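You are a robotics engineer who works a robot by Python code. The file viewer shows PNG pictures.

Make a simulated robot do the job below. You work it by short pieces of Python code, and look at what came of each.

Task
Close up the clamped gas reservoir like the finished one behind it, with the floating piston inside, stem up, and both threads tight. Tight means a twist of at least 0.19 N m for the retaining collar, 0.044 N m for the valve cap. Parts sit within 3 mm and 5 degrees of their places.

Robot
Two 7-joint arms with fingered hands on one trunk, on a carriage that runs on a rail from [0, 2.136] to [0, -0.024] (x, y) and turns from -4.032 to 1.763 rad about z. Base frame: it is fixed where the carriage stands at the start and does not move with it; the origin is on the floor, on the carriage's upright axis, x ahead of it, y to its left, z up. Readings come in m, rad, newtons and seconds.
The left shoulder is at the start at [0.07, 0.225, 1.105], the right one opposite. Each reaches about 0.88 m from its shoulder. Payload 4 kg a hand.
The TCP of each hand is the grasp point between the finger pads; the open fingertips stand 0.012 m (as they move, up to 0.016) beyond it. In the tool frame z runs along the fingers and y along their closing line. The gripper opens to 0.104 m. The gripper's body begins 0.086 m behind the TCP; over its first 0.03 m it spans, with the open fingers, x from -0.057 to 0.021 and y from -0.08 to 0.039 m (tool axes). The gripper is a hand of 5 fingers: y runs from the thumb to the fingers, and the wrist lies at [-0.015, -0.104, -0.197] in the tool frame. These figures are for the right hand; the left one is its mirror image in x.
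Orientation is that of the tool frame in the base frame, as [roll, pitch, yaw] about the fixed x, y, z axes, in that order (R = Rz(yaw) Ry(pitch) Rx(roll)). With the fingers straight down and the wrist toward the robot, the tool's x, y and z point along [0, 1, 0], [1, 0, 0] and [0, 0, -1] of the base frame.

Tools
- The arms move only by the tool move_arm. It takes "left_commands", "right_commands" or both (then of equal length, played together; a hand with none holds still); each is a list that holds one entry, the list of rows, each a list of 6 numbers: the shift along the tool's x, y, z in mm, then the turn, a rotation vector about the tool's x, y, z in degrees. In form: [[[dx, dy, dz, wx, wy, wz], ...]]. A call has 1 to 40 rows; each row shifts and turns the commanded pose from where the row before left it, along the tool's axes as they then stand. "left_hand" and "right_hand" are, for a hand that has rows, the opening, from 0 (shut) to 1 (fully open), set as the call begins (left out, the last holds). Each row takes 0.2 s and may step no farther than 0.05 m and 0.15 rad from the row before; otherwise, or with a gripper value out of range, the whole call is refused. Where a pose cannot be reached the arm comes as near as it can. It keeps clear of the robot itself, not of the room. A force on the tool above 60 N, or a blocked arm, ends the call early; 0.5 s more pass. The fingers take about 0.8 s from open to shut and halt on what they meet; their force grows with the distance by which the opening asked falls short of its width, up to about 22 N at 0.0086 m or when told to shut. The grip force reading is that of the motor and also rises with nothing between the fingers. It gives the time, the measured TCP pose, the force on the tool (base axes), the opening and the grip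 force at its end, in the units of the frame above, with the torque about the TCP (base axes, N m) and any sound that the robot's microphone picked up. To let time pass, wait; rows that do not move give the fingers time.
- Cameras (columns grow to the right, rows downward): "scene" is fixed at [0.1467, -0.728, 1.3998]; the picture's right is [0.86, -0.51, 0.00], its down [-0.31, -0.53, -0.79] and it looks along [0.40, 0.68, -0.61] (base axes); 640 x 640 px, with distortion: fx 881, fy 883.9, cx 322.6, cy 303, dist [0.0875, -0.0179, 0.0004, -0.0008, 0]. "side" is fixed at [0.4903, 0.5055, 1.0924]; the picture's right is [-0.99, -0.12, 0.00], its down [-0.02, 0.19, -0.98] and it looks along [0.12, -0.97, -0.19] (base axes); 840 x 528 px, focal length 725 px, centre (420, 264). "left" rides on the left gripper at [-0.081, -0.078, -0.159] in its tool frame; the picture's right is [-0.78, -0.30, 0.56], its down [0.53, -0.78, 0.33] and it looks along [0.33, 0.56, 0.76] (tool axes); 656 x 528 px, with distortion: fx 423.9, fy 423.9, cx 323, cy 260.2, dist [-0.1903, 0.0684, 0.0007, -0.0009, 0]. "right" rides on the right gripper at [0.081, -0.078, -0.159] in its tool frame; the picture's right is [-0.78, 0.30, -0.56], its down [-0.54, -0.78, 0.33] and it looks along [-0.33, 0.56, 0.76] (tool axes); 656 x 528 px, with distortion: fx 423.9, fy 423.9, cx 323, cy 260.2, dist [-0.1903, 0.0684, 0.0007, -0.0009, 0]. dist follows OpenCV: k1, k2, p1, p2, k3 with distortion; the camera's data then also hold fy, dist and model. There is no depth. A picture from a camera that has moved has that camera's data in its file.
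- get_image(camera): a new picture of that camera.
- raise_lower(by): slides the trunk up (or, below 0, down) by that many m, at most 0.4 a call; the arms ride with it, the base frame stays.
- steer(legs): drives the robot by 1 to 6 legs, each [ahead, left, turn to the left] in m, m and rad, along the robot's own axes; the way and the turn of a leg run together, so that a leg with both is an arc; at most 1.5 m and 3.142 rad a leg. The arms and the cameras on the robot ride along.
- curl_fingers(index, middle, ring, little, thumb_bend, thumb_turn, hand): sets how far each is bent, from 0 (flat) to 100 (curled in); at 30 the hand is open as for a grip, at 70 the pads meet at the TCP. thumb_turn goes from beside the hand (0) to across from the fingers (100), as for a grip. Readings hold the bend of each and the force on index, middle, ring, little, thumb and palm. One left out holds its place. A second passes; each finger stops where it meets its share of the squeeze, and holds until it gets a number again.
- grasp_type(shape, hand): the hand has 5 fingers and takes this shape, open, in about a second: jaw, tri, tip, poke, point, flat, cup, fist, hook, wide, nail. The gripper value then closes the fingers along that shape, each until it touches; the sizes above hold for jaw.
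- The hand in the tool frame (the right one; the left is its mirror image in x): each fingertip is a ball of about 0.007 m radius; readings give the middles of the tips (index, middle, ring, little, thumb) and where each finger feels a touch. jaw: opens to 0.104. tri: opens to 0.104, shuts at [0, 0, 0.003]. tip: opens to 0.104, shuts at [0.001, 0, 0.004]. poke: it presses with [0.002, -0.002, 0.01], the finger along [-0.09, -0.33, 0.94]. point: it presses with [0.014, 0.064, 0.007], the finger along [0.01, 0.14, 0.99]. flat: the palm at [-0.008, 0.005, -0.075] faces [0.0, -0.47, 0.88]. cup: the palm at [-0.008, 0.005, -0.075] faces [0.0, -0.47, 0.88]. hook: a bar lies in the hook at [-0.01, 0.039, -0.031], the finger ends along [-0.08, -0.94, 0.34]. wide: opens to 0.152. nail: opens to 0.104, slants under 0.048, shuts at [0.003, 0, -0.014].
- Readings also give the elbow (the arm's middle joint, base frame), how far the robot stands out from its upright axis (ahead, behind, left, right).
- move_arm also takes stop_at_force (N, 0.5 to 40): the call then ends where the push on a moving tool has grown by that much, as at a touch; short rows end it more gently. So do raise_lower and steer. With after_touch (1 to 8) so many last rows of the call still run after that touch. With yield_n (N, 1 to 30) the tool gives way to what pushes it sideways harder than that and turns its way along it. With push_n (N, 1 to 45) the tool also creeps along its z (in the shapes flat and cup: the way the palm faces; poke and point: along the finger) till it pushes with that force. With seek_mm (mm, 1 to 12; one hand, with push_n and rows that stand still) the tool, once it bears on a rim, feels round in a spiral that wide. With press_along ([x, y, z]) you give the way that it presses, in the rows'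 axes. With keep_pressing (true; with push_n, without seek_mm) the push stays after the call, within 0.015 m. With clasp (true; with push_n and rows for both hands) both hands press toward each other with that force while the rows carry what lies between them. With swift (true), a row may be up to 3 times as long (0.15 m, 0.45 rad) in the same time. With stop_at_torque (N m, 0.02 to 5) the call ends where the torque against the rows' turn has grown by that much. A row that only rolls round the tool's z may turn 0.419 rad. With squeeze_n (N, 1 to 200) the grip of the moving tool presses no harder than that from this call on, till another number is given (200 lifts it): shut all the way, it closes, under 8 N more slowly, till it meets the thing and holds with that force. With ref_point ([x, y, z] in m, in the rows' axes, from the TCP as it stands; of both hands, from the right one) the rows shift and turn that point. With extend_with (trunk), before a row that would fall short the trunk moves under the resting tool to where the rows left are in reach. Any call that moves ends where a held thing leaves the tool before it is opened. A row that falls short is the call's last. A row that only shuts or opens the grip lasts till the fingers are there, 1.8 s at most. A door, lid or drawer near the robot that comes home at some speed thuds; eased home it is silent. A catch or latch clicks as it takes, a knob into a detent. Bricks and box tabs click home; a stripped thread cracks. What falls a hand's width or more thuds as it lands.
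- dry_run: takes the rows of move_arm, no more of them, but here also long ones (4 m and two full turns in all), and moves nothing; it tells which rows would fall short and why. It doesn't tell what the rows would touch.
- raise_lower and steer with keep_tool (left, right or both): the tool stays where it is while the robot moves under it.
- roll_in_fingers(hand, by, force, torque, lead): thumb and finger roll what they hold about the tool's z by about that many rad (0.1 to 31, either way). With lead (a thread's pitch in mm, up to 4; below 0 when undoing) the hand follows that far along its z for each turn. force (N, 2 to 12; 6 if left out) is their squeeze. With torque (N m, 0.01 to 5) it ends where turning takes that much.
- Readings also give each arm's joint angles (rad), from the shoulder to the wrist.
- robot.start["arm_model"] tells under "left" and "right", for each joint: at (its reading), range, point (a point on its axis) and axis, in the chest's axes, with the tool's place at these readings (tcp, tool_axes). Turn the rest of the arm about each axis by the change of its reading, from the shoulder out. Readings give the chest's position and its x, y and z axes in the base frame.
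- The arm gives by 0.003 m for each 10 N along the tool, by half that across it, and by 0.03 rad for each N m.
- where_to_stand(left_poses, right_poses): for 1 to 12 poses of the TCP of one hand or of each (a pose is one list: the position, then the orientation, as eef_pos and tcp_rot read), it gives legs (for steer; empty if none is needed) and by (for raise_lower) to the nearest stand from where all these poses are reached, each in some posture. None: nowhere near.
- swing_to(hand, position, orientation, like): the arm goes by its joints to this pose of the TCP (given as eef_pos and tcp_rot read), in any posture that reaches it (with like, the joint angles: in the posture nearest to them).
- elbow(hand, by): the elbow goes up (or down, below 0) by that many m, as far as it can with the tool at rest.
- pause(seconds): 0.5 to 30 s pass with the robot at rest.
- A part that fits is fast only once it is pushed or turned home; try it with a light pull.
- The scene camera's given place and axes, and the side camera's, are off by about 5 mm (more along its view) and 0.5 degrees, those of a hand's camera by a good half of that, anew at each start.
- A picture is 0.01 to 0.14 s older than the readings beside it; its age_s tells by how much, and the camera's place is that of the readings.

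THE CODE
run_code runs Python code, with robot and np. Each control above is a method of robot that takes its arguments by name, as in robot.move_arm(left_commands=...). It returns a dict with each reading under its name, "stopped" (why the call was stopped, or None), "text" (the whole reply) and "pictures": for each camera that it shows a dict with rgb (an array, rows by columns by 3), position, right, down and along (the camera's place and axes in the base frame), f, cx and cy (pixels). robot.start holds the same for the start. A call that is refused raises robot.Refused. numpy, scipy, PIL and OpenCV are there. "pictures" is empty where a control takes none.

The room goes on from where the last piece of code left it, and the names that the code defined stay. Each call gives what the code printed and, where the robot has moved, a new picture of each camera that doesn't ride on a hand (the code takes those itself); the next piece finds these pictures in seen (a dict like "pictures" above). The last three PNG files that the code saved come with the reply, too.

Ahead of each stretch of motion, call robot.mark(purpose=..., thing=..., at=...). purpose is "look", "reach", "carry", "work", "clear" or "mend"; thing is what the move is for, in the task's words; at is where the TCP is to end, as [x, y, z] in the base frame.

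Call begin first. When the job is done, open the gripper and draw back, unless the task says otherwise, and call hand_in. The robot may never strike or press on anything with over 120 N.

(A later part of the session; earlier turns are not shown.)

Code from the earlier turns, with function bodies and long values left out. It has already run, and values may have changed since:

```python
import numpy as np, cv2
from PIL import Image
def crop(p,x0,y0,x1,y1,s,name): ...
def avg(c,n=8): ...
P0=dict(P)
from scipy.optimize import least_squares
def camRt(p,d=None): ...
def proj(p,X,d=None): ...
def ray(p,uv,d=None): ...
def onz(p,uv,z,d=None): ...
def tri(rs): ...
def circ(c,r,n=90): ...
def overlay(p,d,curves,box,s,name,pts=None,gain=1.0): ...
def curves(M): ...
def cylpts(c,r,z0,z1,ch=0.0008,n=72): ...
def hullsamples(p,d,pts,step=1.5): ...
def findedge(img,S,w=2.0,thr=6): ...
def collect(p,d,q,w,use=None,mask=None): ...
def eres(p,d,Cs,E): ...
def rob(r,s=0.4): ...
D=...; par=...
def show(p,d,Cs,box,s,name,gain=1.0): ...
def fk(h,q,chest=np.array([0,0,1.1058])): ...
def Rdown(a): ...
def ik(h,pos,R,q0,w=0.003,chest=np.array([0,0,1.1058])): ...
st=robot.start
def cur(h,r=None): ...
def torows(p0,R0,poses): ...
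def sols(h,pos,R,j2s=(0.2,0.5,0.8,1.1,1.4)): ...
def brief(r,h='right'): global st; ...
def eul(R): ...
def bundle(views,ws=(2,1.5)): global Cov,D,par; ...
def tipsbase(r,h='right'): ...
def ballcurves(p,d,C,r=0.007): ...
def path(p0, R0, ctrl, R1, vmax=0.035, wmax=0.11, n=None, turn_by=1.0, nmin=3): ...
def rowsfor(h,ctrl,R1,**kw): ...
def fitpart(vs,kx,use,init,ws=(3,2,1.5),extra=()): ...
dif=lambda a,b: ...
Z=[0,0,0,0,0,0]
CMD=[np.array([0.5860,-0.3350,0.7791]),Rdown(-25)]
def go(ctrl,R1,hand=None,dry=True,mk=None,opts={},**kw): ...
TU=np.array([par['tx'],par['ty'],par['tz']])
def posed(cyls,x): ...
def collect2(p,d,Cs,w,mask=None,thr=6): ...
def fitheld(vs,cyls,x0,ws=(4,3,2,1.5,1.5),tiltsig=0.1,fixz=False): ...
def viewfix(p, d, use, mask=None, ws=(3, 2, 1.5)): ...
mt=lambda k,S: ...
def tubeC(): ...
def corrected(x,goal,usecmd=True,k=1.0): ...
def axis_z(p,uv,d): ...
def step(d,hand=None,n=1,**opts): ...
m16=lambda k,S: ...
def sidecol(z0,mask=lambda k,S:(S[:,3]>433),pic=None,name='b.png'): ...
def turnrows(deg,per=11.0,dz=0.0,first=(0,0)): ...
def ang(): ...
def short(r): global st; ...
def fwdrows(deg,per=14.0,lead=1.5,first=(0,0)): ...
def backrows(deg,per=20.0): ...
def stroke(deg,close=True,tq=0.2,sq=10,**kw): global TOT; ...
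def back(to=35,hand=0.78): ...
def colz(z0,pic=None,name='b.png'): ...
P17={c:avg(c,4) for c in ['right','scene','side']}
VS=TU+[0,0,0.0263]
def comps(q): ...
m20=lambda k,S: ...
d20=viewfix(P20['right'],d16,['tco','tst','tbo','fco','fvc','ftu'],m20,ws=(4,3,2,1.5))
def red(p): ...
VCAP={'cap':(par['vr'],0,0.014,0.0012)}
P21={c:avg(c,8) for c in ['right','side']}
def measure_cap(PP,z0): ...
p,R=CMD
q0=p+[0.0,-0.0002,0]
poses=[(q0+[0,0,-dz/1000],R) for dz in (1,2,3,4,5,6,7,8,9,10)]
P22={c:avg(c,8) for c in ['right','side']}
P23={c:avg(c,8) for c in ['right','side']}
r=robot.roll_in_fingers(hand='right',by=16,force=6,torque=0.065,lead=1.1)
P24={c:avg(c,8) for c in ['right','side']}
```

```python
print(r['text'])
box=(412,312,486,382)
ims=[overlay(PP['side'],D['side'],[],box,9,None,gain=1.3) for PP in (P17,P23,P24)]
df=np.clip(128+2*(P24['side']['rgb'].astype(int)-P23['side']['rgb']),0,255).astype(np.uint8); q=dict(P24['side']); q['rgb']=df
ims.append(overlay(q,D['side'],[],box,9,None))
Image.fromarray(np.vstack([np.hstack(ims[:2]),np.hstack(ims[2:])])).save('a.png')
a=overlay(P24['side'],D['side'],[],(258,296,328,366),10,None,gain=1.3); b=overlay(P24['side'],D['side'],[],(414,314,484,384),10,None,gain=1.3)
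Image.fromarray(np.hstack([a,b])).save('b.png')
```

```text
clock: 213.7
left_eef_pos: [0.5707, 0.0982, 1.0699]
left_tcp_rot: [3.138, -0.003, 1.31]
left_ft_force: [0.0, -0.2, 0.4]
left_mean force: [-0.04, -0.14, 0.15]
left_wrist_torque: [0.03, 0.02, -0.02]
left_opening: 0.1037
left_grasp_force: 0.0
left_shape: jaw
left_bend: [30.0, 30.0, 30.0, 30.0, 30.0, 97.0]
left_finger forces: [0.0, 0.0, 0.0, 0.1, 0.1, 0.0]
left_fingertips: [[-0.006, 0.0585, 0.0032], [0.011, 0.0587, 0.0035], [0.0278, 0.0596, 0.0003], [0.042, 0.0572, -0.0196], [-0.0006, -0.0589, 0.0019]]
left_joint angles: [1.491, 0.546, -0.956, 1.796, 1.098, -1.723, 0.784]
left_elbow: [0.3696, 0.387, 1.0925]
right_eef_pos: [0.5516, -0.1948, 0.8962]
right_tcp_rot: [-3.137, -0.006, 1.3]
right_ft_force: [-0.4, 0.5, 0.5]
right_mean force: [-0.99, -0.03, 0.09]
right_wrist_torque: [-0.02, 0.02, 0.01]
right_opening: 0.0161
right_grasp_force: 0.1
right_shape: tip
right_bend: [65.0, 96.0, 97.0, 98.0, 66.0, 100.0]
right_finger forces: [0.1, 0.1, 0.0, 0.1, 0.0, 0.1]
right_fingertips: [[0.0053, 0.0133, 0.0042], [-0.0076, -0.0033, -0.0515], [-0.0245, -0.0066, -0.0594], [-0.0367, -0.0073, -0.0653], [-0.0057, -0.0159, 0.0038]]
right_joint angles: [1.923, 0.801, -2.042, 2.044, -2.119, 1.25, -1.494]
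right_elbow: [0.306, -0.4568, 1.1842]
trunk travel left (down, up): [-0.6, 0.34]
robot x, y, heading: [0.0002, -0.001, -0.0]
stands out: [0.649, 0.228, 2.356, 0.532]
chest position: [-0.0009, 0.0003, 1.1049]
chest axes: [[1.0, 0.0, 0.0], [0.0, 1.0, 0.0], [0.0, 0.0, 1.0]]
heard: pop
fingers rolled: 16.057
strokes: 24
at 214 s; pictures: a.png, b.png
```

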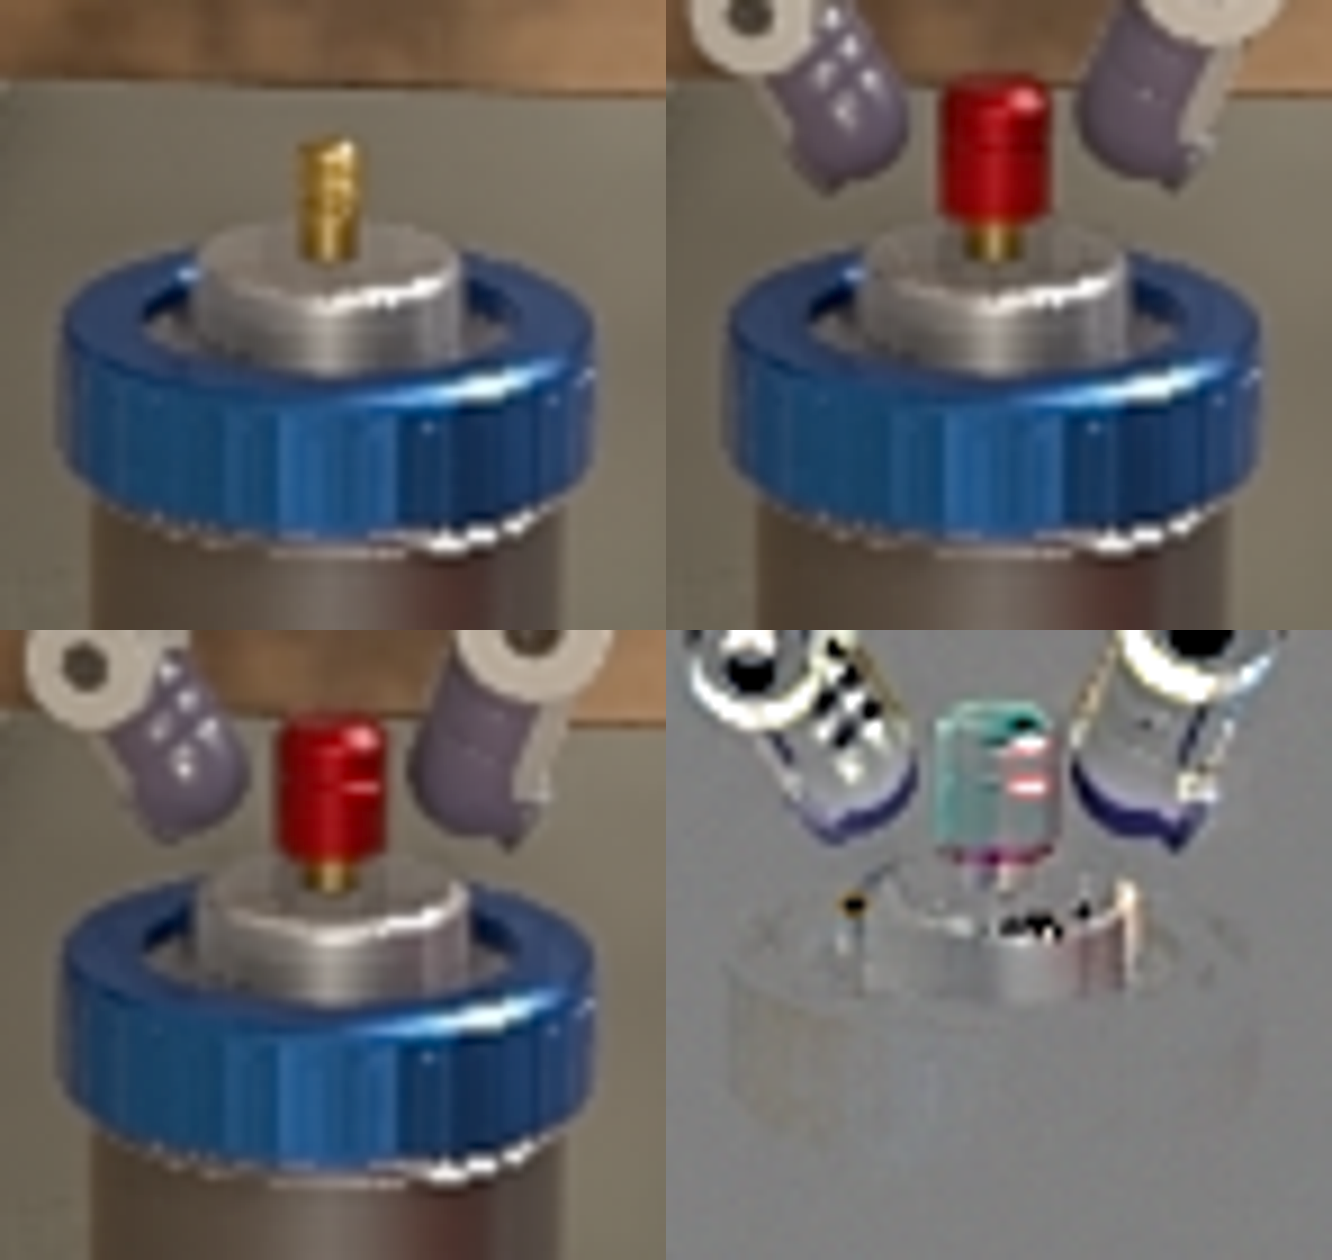

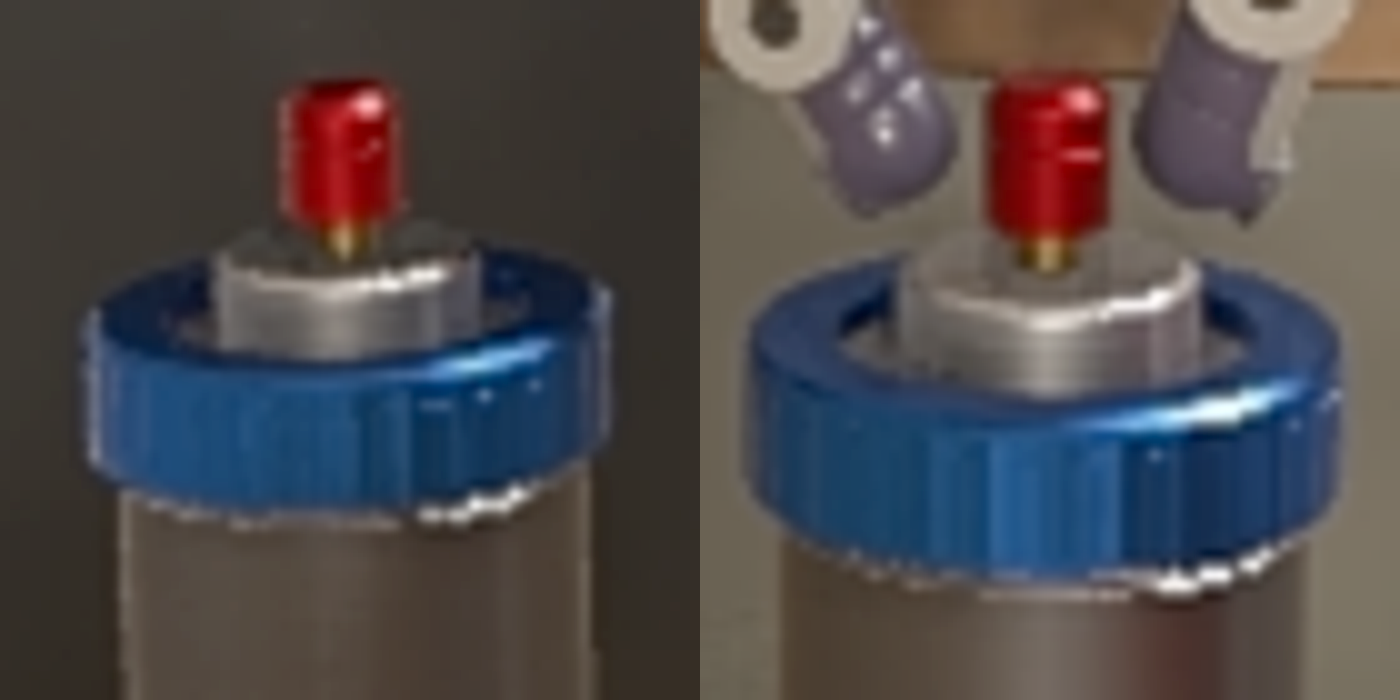

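```python
def cap_in_tool(PP,z0,s_pos,s_R):
    d=viewfix(PP['right'],d20,['tco','tst','tbo','fco','fvc','ftu'],m20,ws=(4,3,2,1.5))
    vs=[(red(PP['side']),D['side'],None),(red(PP['right']),d,lambda k,S:(S[:,4]<343)|(S[:,3]>321)|(S[:,3]<293))]
    xv=fitheld(vs,VCAP,[*(VS+[0,0,z0]),0,0.0],ws=(3,2,1.5,1.5),tiltsig=0.01)
    R1,c1=camRt(PP['right'],d); R2,c2=camRt(PP['right'],D['right'])
    Xt=c2+R2.T@(R1@(xv[:3]+[0,0,0.014]-c1))
    return s_R.T@(Xt-s_pos)*1000
Rr=cur('right')[1]
print('held, hanging',cap_in_tool(P21,0.0015,np.array([0.5507,-0.1957,0.9058]),Rr))
print('held, on stem',cap_in_tool(P22,-0.004,np.array([0.5496,-0.197,0.8995]),Rr))
print('after roll 1',cap_in_tool(P23,-0.0065,np.array([0.5517,-0.1942,0.897]),Rr))
print('now',cap_in_tool(P24,-0.0075,cur('right')[0],Rr))
# same measure on the finished one, side view only: cap top above collar top
def capz(pic,c,z0):
    x=np.r_[c,z0,0,0]; pr=red(pic)
    for w in (2,1.5):
        E=collect2(pr,D['side'],posed(VCAP,x),w)
        s=least_squares(lambda u:rob(eres(pr,D['side'],posed(VCAP,np.r_[u[0],c[1],u[1],0,0]),E)),x[[0,2]],x_scale=.001); x[[0,2]]=s.x
    return x[2]
print('finished cap foot over collar top',capz(P24['side'],[par['fx'],par['fy']],par['fv']-0.014)-par['fc1'])
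print('ours',capz(P24['side'],TU[:2],0.8835)-(TU[2]-0.0086+par['chh']))
```

```text
viewfix [ 0.0004 -0.0007 -0.0001 -0.0015  0.0006  0.0007]
pos [ 0.5484 -0.1931  0.8928] -TU mm [ 0.12  0.7  28.02] tilt rx,ry deg [-0.24  0.2 ] sd [0.14 0.17 0.24] [0.54 0.54]
held, hanging [ 2.9575 -3.3327 -1.967 ]
viewfix [ 0.0001 -0.0006 -0.0002  0.0001  0.0012  0.0004]
pos [ 0.5481 -0.1932  0.8869] -TU mm [-0.17  0.55 22.16] tilt rx,ry deg [ 0.01 -0.01] sd [0.14 0.18 0.25] [0.53 0.52]
held, on stem [ 4.1247 -2.3325 -2.6034]
viewfix [ 0.001  -0.001  -0.0006 -0.0014 -0.0009 -0.0004]
pos [ 0.5482 -0.1934  0.8846] -TU mm [-0.08  0.37 19.81] tilt rx,ry deg [0.07 0.06] sd [0.13 0.18 0.26] [0.54 0.53]
after roll 1 [ 1.1438 -4.2694 -1.6437]
viewfix [ 0.0007 -0.0009 -0.0001 -0.0014  0.0004  0.    ]
pos [ 0.548  -0.1935  0.8836] -TU mm [-0.29  0.31 18.79] tilt rx,ry deg [0.1  0.04] sd [0.14 0.19 0.26] [0.54 0.53]
now [ 1.4834 -4.5133 -2.0782]
finished cap foot over collar top 0.01176097414149846
ours 0.011118057749910037
at 214 s; pictures: none, as the robot has not moved
```

```python
Rs,cs=camRt(P0['right']); ps,Rts=cur('right',robot.start)
Rm=Rs@Rts; cm=Rts.T@(cs-ps); print(Rm,cm)
def cap_in_tool(PP,z0):
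    d=viewfix(PP['right'],d20,['tco','tst','tbo','fco','fvc','ftu'],m20,ws=(4,3,2,1.5))
    vs=[(red(PP['side']),D['side'],None),(red(PP['right']),d,lambda k,S:(S[:,4]<343)|(S[:,3]>321)|(S[:,3]<293))]
    xv=fitheld(vs,VCAP,[*(VS+[0,0,z0]),0,0.0],ws=(3,2,1.5,1.5),tiltsig=0.01)
    R1,c1=camRt(PP['right'],d)
    return (cm+Rm.T@(R1@(xv[:3]+[0,0,0.014]-c1)))*1000
for nm,PP,z0 in [('hang',P21,0.0015),('stem',P22,-0.004),('roll1',P23,-0.0065),('now',P24,-0.0075)]:
    print('==',nm,cap_in_tool(PP,z0), PP['right']['position'])
```

```text
[[-0.7753  0.296  -0.5579]
 [-0.5348 -0.7777  0.3304]
 [-0.3361  0.5545  0.7613]] [ 0.081 -0.078 -0.158]
viewfix [ 0.0004 -0.0007 -0.0001 -0.0015  0.0006  0.0007]
pos [ 0.5484 -0.1931  0.8928] -TU mm [ 0.12  0.7  28.02] tilt rx,ry deg [-0.24  0.2 ] sd [0.14 0.17 0.24] [0.54 0.54]
== hang [ 3.4509 -2.8078 -3.9015] [ 0.4966 -0.0972  1.0652]
viewfix [ 0.0001 -0.0006 -0.0002  0.0001  0.0012  0.0004]
pos [ 0.5481 -0.1932  0.8869] -TU mm [-0.17  0.55 22.16] tilt rx,ry deg [ 0.01 -0.01] sd [0.14 0.18 0.25] [0.53 0.52]
== stem [ 3.6022 -2.676  -4.2233] [ 0.496  -0.0979  1.0591]
viewfix [ 0.001  -0.001  -0.0006 -0.0014 -0.0009 -0.0004]
pos [ 0.5482 -0.1934  0.8846] -TU mm [-0.08  0.37 19.81] tilt rx,ry deg [0.07 0.06] sd [0.13 0.18 0.26] [0.54 0.53]
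== roll1 [ 2.7834 -3.0158 -3.8923] [ 0.4964 -0.0969  1.0562]
viewfix [ 0.0007 -0.0009 -0.0001 -0.0014  0.0004  0.    ]
pos [ 0.548  -0.1935  0.8836] -TU mm [-0.29  0.31 18.79] tilt rx,ry deg [0.1  0.04] sd [0.14 0.19 0.26] [0.54 0.53]
== now [ 2.3204 -2.8592 -5.4009] [ 0.4963 -0.0963  1.0542]
at 214 s; pictures: none, as the robot has not moved
```

```python
CMD[:]=cur('right')
robot.mark(purpose='mend',thing='end cap',at=[0.5505,-0.1955,0.895])
r=step([-1.0,-0.2,0,0,0,0],hand=0.2)
r=step(Z,hand=0.0,squeeze_n=12)
r=robot.move_arm(right_commands=[[Z]*6],push_n=9); brief(r); CMD[:]=cur('right')
P25={c:avg(c,8) for c in ['right','side']}
ims=[overlay(PP['side'],D['side'],[],box,9,None,gain=1.3) for PP in (P24,P25)]
Image.fromarray(np.hstack(ims)).save('a.png'); overlay(P25['right'],D['right'],[],(220,270,380,420),6,'b.png',gain=1.4);
```

```text
t 214.2 stopped None pos [ 0.5499 -0.1948  0.8947] a -15.5 z [-0.003  0.007 -1.   ]
 F [0.0, 0.7, -0.7] T [0.02, -0.01, 0.02] open 0.0197 grip 0.1 ff [0.0, 0.1, 0.0, 0.0, 0.0, 0.0]
 tips [[0.0, 0.0176, 0.0047], [-0.0094, -0.004, -0.0467], [-0.0252, -0.007, -0.0561], [-0.0365, -0.0075, -0.0623], [0.0003, -0.018, 0.0033]] bend [62.0, 93.0, 95.0, 96.0, 63.0, 100.0]
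 q [1.925, 0.805, -2.044, 2.046, -2.121, 1.25, -1.494] elb [0.3068, -0.4577, 1.1831] chest [-0.0009, 0.0003, 1.1048]
 extra {"right joints allow a turn about the tool's z of": [5.061, -0.873]}
t 215.5 stopped None pos [ 0.55   -0.1949  0.8942] a -15.5 z [-0.003  0.005 -1.   ]
 F [-0.2, 0.0, -0.1] T [-0.01, -0.01, -0.02] open 0.0102 grip 11.6 ff [10.1, 0.0, 0.1, 0.0, 10.1, 0.0]
 tips [[0.0007, 0.0098, 0.0044], [-0.0095, -0.0031, -0.0511], [-0.0251, -0.0066, -0.0607], [-0.0368, -0.0066, -0.0665], [-0.0003, -0.0126, 0.0029]] bend [67.0, 96.0, 98.0, 99.0, 66.0, 100.0]
 q [1.923, 0.805, -2.044, 2.046, -2.121, 1.25, -1.494] elb [0.3068, -0.4577, 1.1831] chest [-0.0008, 0.0003, 1.1048]
 extra {'left_mean force': [0.0, 0.06, 0.06], 'right_mean force': [-0.37, -0.02, 0.1], 'right_touch': [[0.0028, 0.006, 0.0033], None, None, None, [0.0014, -0.0072, 0.0026]], "right joints allow a turn about the tool's z of": [5.061, -0.873]}
t 216.9 stopped None pos [ 0.5502 -0.1968  0.8892] a -15.5 z [ 0.002  0.005 -1.   ]
 F [-3.2, -3.4, 9.0] T [0.04, -0.01, -0.03] open 0.0095 grip 12.2 ff [11.9, 0.0, 0.1, 0.0, 14.6, 0.0]
 tips [[0.0005, 0.0102, 0.0027], [-0.0093, -0.0025, -0.0581], [-0.0249, -0.0045, -0.0646], [-0.0375, -0.006, -0.0705], [-0.0009, -0.0109, 0.0029]] bend [68.0, 100.0, 100.0, 100.0, 67.0, 100.0]
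 q [1.911, 0.805, -2.046, 2.044, -2.14, 1.244, -1.485] elb [0.3059, -0.458, 1.1802] chest [-0.0008, 0.0007, 1.1054]
 extra {'left_mean force': [0.08, -0.04, 0.2], 'right_mean force': [-1.68, -1.69, 5.37], 'right_touch': [[0.0018, 0.0057, 0.0046], None, None, None, [0.0008, -0.0075, 0.0056]], "right joints allow a turn about the tool's z of": [5.061, -0.873]}
at 217 s; pictures: scene, side, a.png, b.png
```

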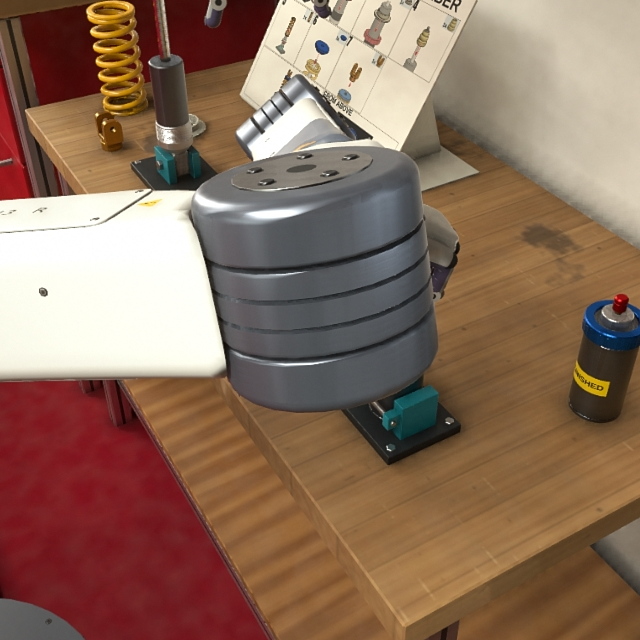

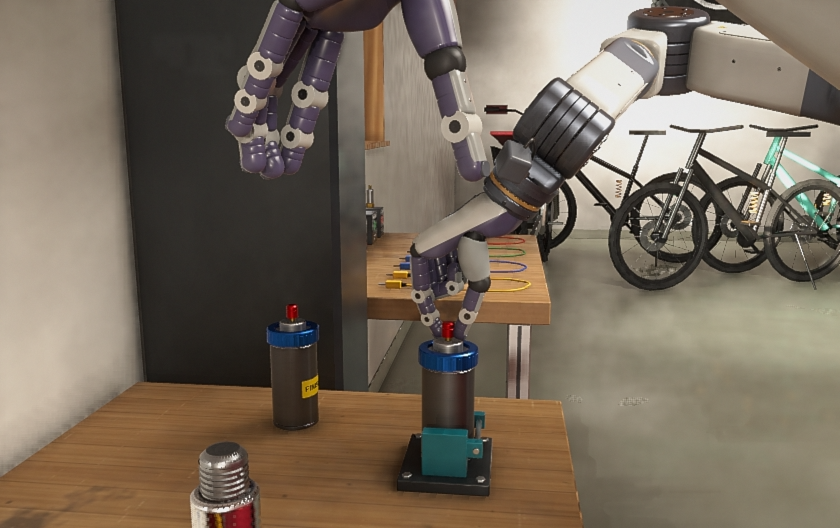

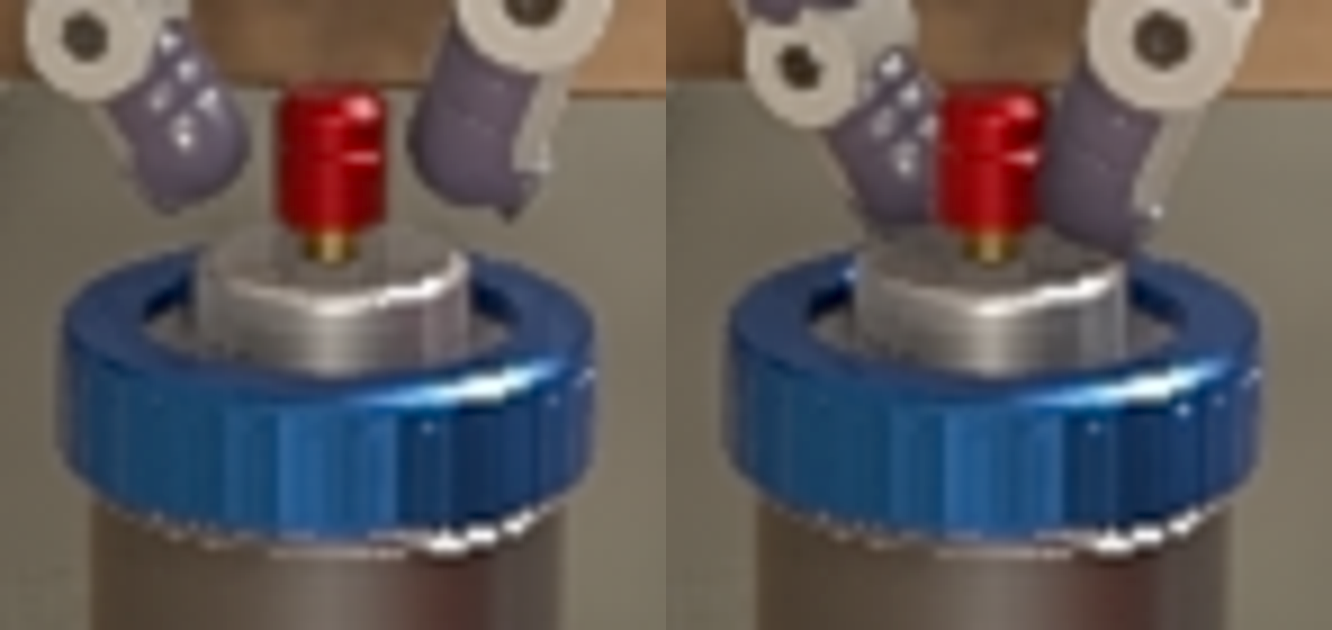

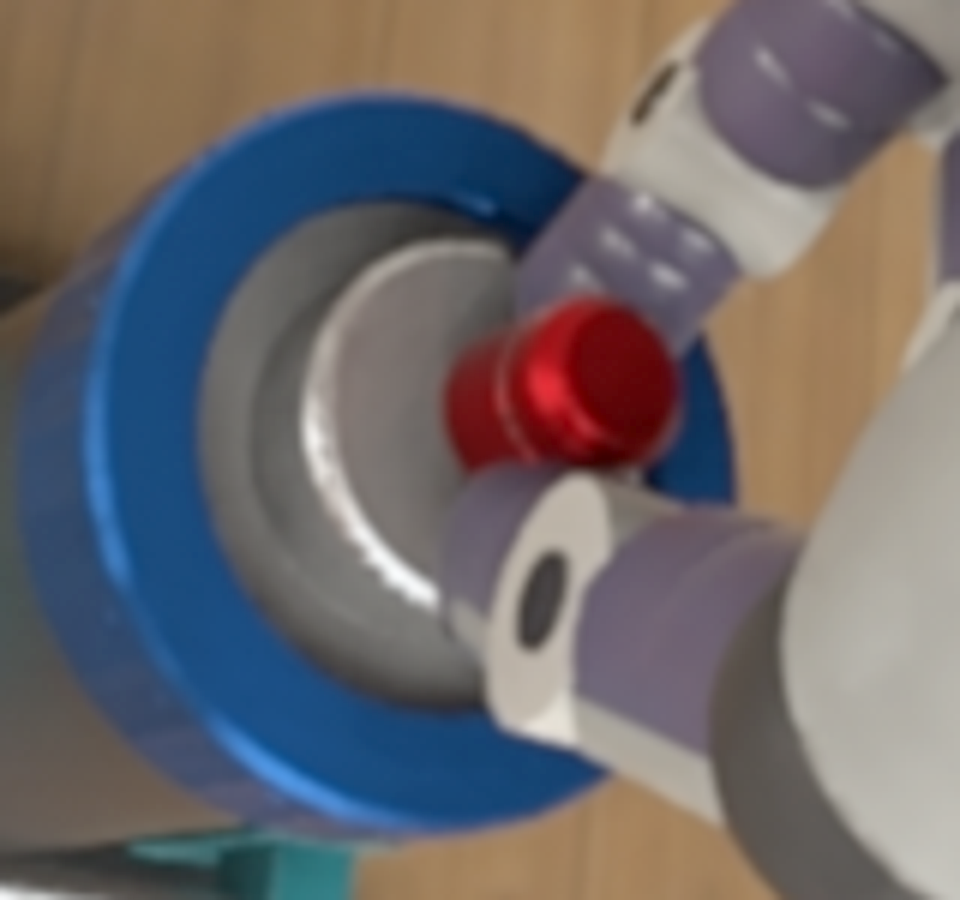

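```python
r=robot.pause(seconds=0.5); brief(r)
```

```text
t 217.4 stopped None pos [ 0.5501 -0.1968  0.8892] a -15.5 z [ 0.002  0.005 -1.   ]
 F [-2.4, -2.4, 9.1] T [-0.03, 0.07, -0.04] open 0.0095 grip 12.1 ff [11.7, 0.1, 0.0, 0.1, 14.6, 0.1]
 tips [[0.0005, 0.0102, 0.0027], [-0.0093, -0.0025, -0.0581], [-0.0249, -0.0045, -0.0646], [-0.0375, -0.006, -0.0705], [-0.0009, -0.0109, 0.0029]] bend [68.0, 100.0, 100.0, 100.0, 67.0, 100.0]
 q [1.911, 0.805, -2.046, 2.044, -2.138, 1.244, -1.485] elb [0.3059, -0.458, 1.1802] chest [-0.0008, 0.0007, 1.1054]
 extra {'left_mean force': [0.01, 0.27, -0.12], 'right_mean force': [-2.46, -3.0, 8.87], 'right_touch': [[0.0025, 0.0053, 0.0041], None, None, None, [0.0017, -0.008, 0.0053]]}
at 217 s; pictures: scene, side
```

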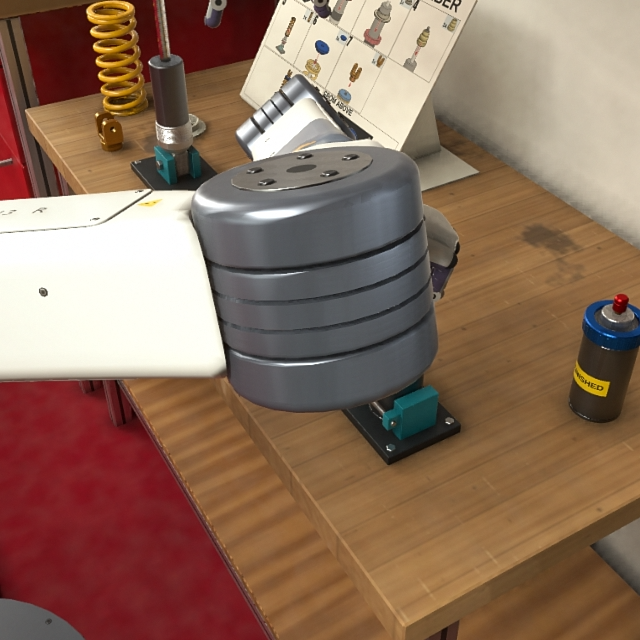

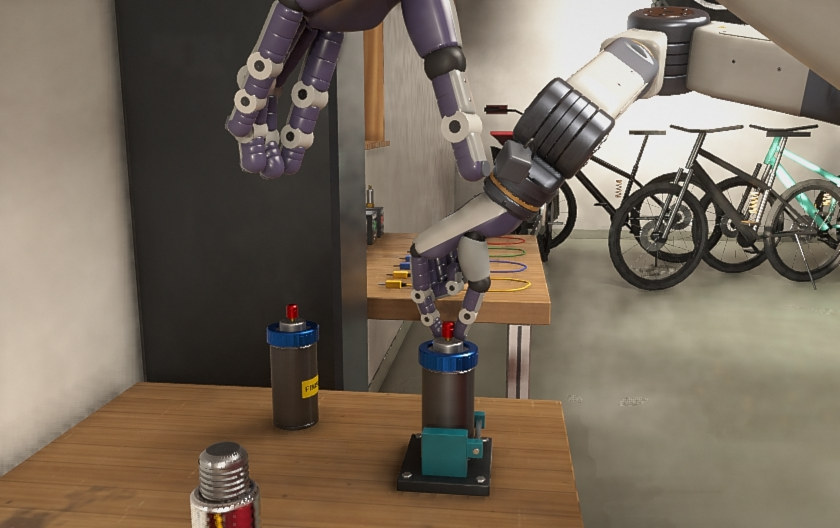

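```python
R=cur('right')[1]; d=R.T@np.array([-0.3,-0.3,6.0])
r=robot.move_arm(right_commands=[[[float(v)/3 for v in d]+[0,0,0]]*3+[Z]*2]); brief(r)
P26={c:avg(c,8) for c in ['right','side']}
print('cap foot over rim',capz(P24['side'],TU[:2],0.8835)-TU[2],capz(P26['side'],TU[:2],0.8840)-TU[2])
ims=[overlay(PP['side'],D['side'],[],box,9,None,gain=1.3) for PP in (P25,P26)]
Image.fromarray(np.hstack(ims)).save('a.png'); overlay(P26['right'],D['right'],[],(220,270,380,420),6,'b.png',gain=1.4);
```

```text
t 218.5 stopped None pos [ 0.5504 -0.1976  0.8901] a -15.3 z [-0.003  0.006 -1.   ]
 F [-2.2, -1.8, 2.3] T [-0.03, 0.02, 0.03] open 0.0095 grip 11.8 ff [10.2, 0.0, 0.1, 0.0, 11.4, 0.1]
 tips [[0.0005, 0.0102, 0.0027], [-0.0093, -0.0025, -0.0581], [-0.0257, -0.0035, -0.0648], [-0.0375, -0.006, -0.0705], [0.0003, -0.0122, 0.003]] bend [68.0, 100.0, 100.0, 100.0, 67.0, 100.0]
 q [1.916, 0.806, -2.044, 2.046, -2.131, 1.248, -1.492] elb [0.3066, -0.4597, 1.1828] chest [0.0003, 0.0007, 1.1059]
 extra {'left_mean force': [-0.3, -0.12, -0.27], 'right_mean force': [-0.98, -1.41, 0.8], 'right_touch': [[0.0022, 0.0058, 0.0031], None, None, None, [0.0008, -0.0068, 0.0027]], "right joints allow a turn about the tool's z of": [5.061, -0.873]}
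cap foot over rim 0.018636156464585718 0.018772531283046234
at 219 s; pictures: scene, side, a.png, b.png
```

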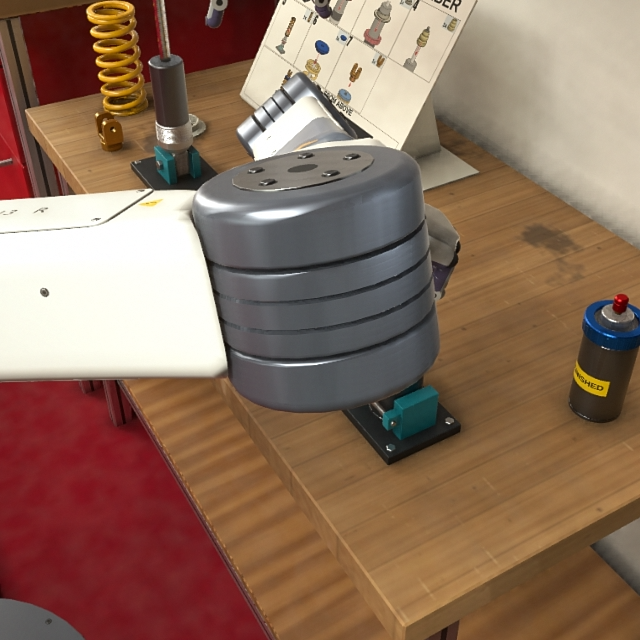

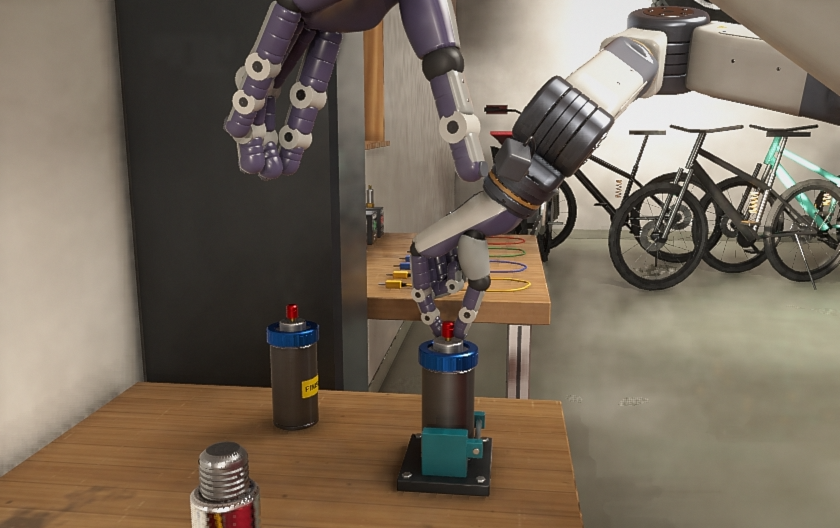

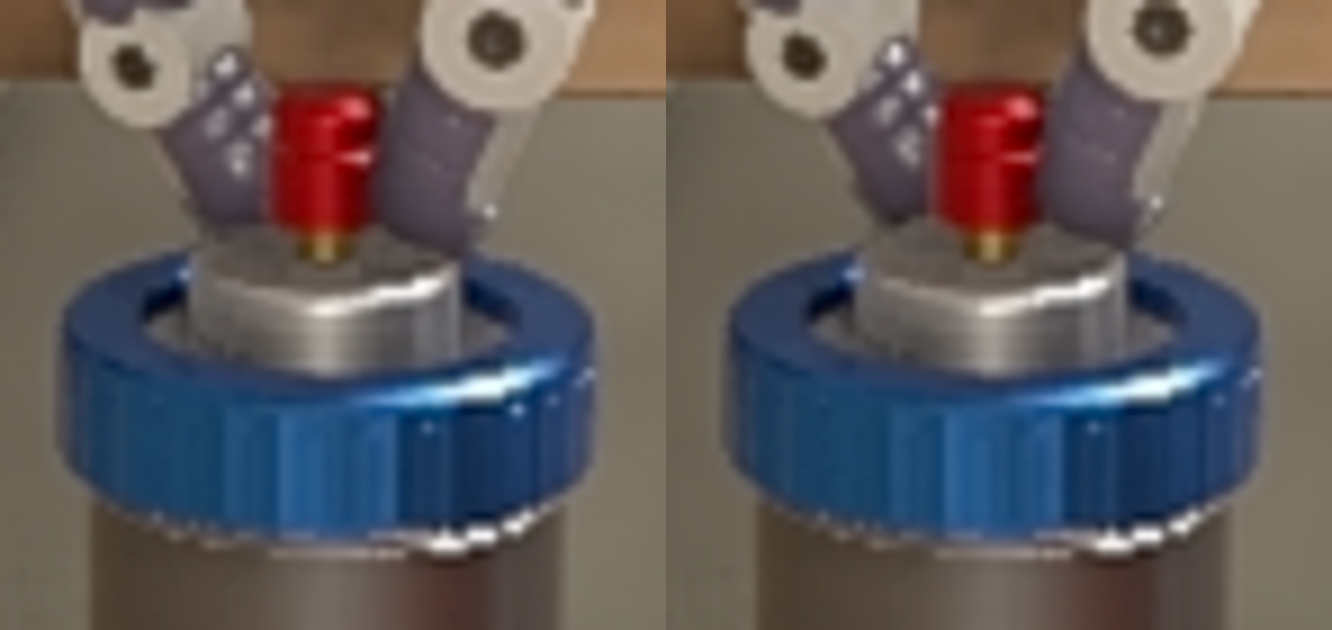

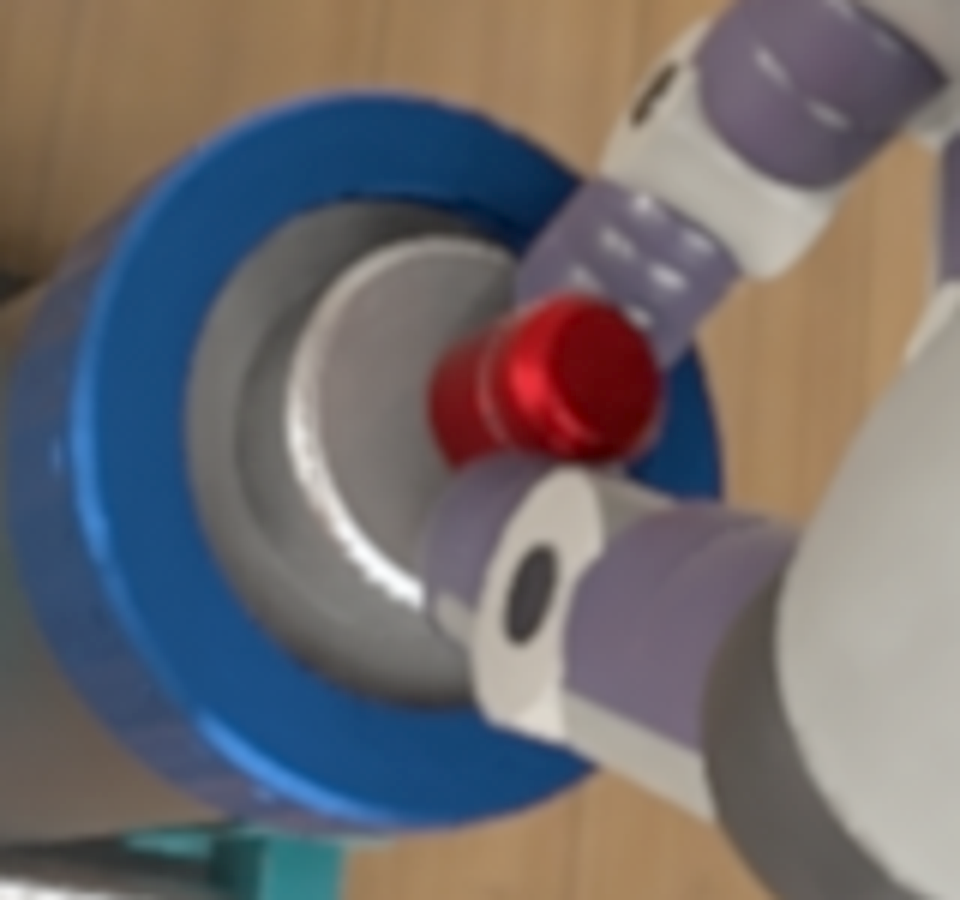

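```python
d=R.T@np.array([-0.2,-0.2,3.5])
r=robot.move_arm(right_commands=[[[float(v)/2 for v in d]+[0,0,0]]*2+[Z]*3]); brief(r)
P27={c:avg(c,8) for c in ['right','side']}
print('cap foot over rim',capz(P27['side'],TU[:2],0.8845)-TU[2])
ims=[overlay(PP['side'],D['side'],[],box,9,None,gain=1.3) for PP in (P26,P27)]
Image.fromarray(np.hstack(ims)).save('a.png'); overlay(P27['right'],D['right'],[],(220,270,380,420),6,'b.png',gain=1.4);
```

```text
t 219.6 stopped None pos [ 0.55   -0.1972  0.8929] a -15.3 z [-0.005  0.004 -1.   ]
 F [-2.8, -3.0, -0.1] T [-0.01, 0.02, 0.06] open 0.0083 grip 12.1 ff [8.4, 0.0, 0.1, 0.0, 10.2, 0.0]
 tips [[0.0015, 0.0099, 0.0035], [-0.0093, -0.0025, -0.0581], [-0.0257, -0.0035, -0.0648], [-0.0375, -0.006, -0.0705], [0.0003, -0.0122, 0.003]] bend [68.0, 100.0, 100.0, 100.0, 67.0, 100.0]
 q [1.92, 0.81, -2.042, 2.047, -2.124, 1.251, -1.496] elb [0.3077, -0.4579, 1.1801] chest [0.0007, 0.0003, 1.1059]
 extra {'left_mean force': [-0.24, -0.12, -0.11], 'right_mean force': [-1.47, -2.04, 0.11], 'right_touch': [[0.0019, 0.0061, 0.0039], None, None, None, [0.0012, -0.007, 0.002]], "right joints allow a turn about the tool's z of": [5.061, -0.873], 'heard': 'snap'}
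cap foot over rim 0.018846311828639717
at 220 s; pictures: scene, side, a.png, b.png
```

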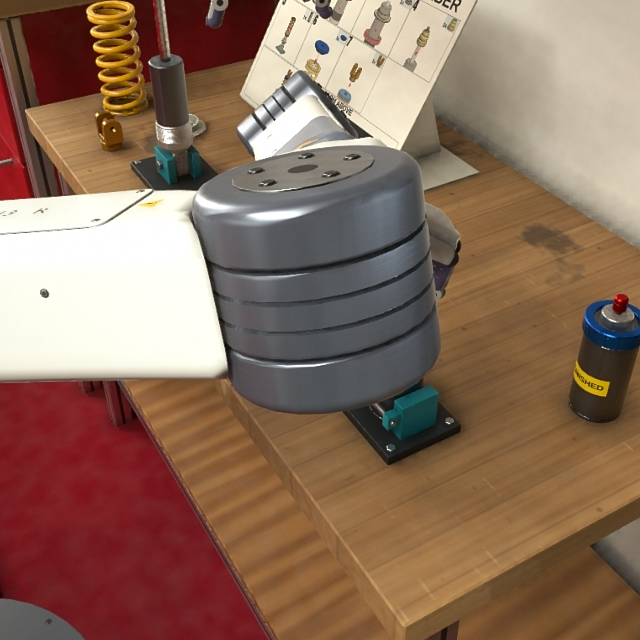

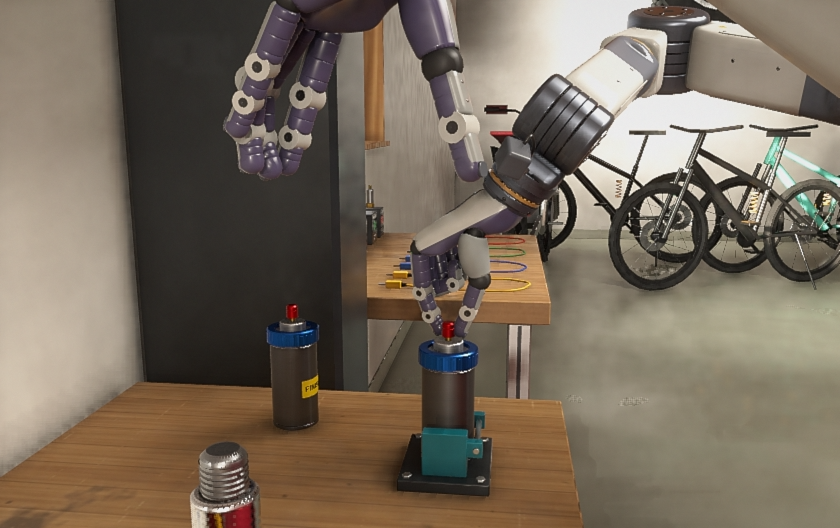

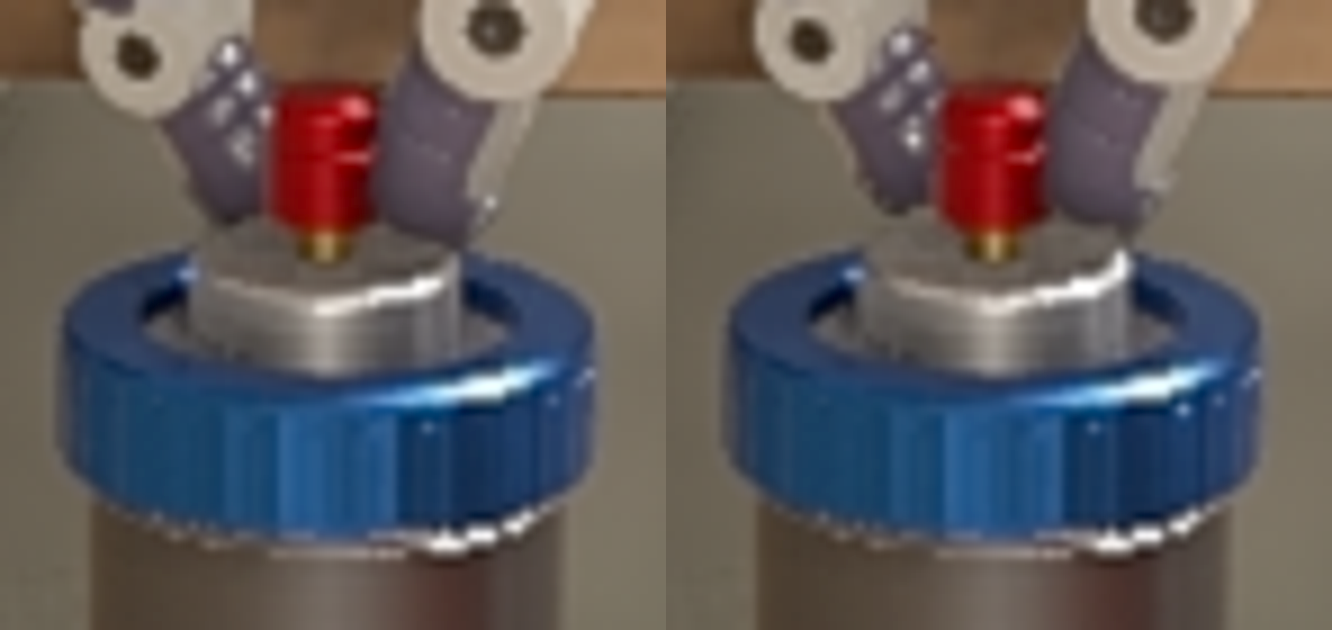

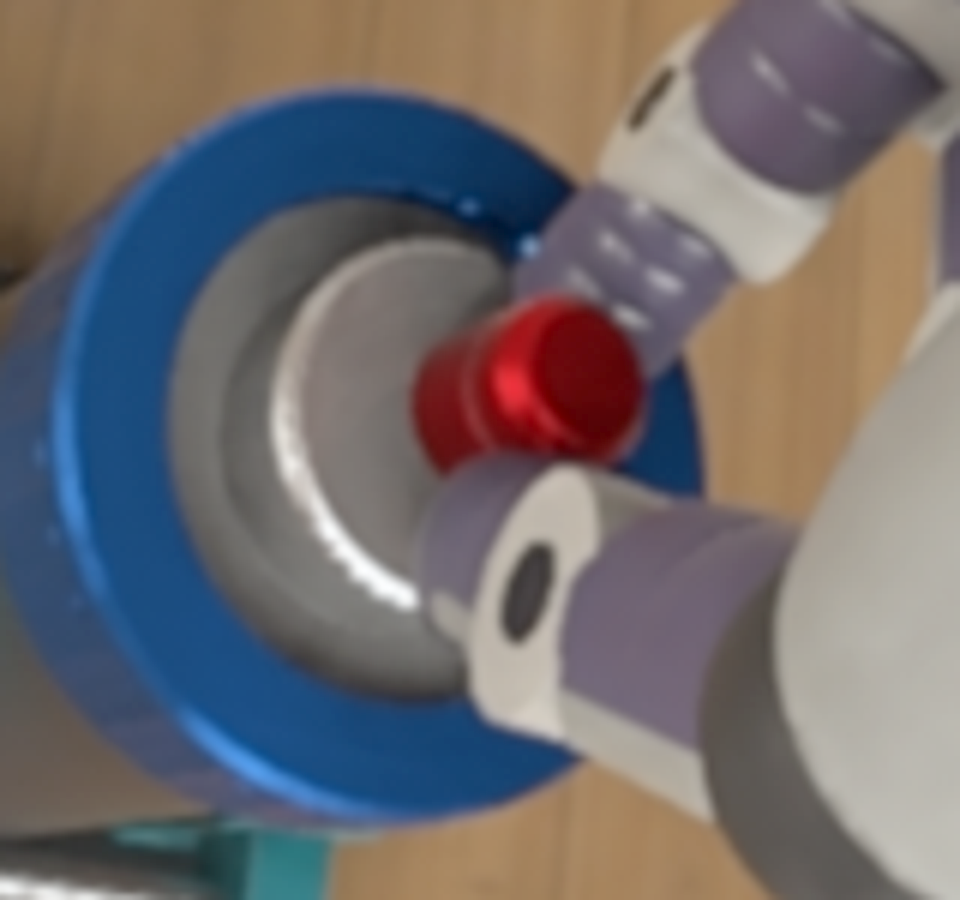

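```python
robot.mark(purpose='mend',thing='valve cap',at=[0.5505,-0.1955,0.894])
CMD[:]=cur('right')
r=step(Z,hand=0.19)
P28={c:avg(c,8) for c in ['right','side']}
ct=cap_in_tool(P28,-0.0075); print('cap in tool',ct,'minus held',ct-np.array([3.5,-2.75,-4.05]))
ims=[overlay(PP['side'],D['side'],[],box,9,None,gain=1.3) for PP in (P23,P28)]
Image.fromarray(np.hstack(ims)).save('a.png'); overlay(P28['right'],D['right'],[],(220,270,380,420),6,'b.png',gain=1.4);
```

```text
t 220.9 stopped None pos [ 0.5506 -0.197   0.8939] a -15.3 z [-0.003  0.006 -1.   ]
 F [0.3, 0.2, 0.1] T [-0.03, -0.01, -0.01] open 0.0219 grip 0.1 ff [0.1, 0.0, 0.1, 0.0, 0.0, 0.0]
 tips [[0.0005, 0.0166, 0.0036], [-0.0075, -0.0036, -0.0509], [-0.0259, -0.0058, -0.058], [-0.0365, -0.0072, -0.0649], [0.0001, -0.0181, 0.0031]] bend [62.0, 95.0, 97.0, 99.0, 62.0, 100.0]
 q [1.922, 0.81, -2.04, 2.047, -2.122, 1.251, -1.497] elb [0.305, -0.4586, 1.1824] chest [0.0006, 0.001, 1.106]
 extra {'left_mean force': [-0.05, 0.17, 0.0], 'right_mean force': [-0.65, -1.05, -1.68], "right joints allow a turn about the tool's z of": [5.061, -0.873]}
viewfix [ 0.0006  0.0003 -0.0006 -0.0011  0.0001  0.0005]
pos [ 0.5484 -0.1936  0.8838] -TU mm [ 0.1   0.19 19.04] tilt rx,ry deg [0.11 0.11] sd [0.13 0.17 0.24] [0.54 0.54]
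cap in tool [ 4.5454 -2.4177 -5.4761] minus held [ 1.0454  0.3323 -1.4261]
at 221 s; pictures: scene, side, a.png, b.png
```

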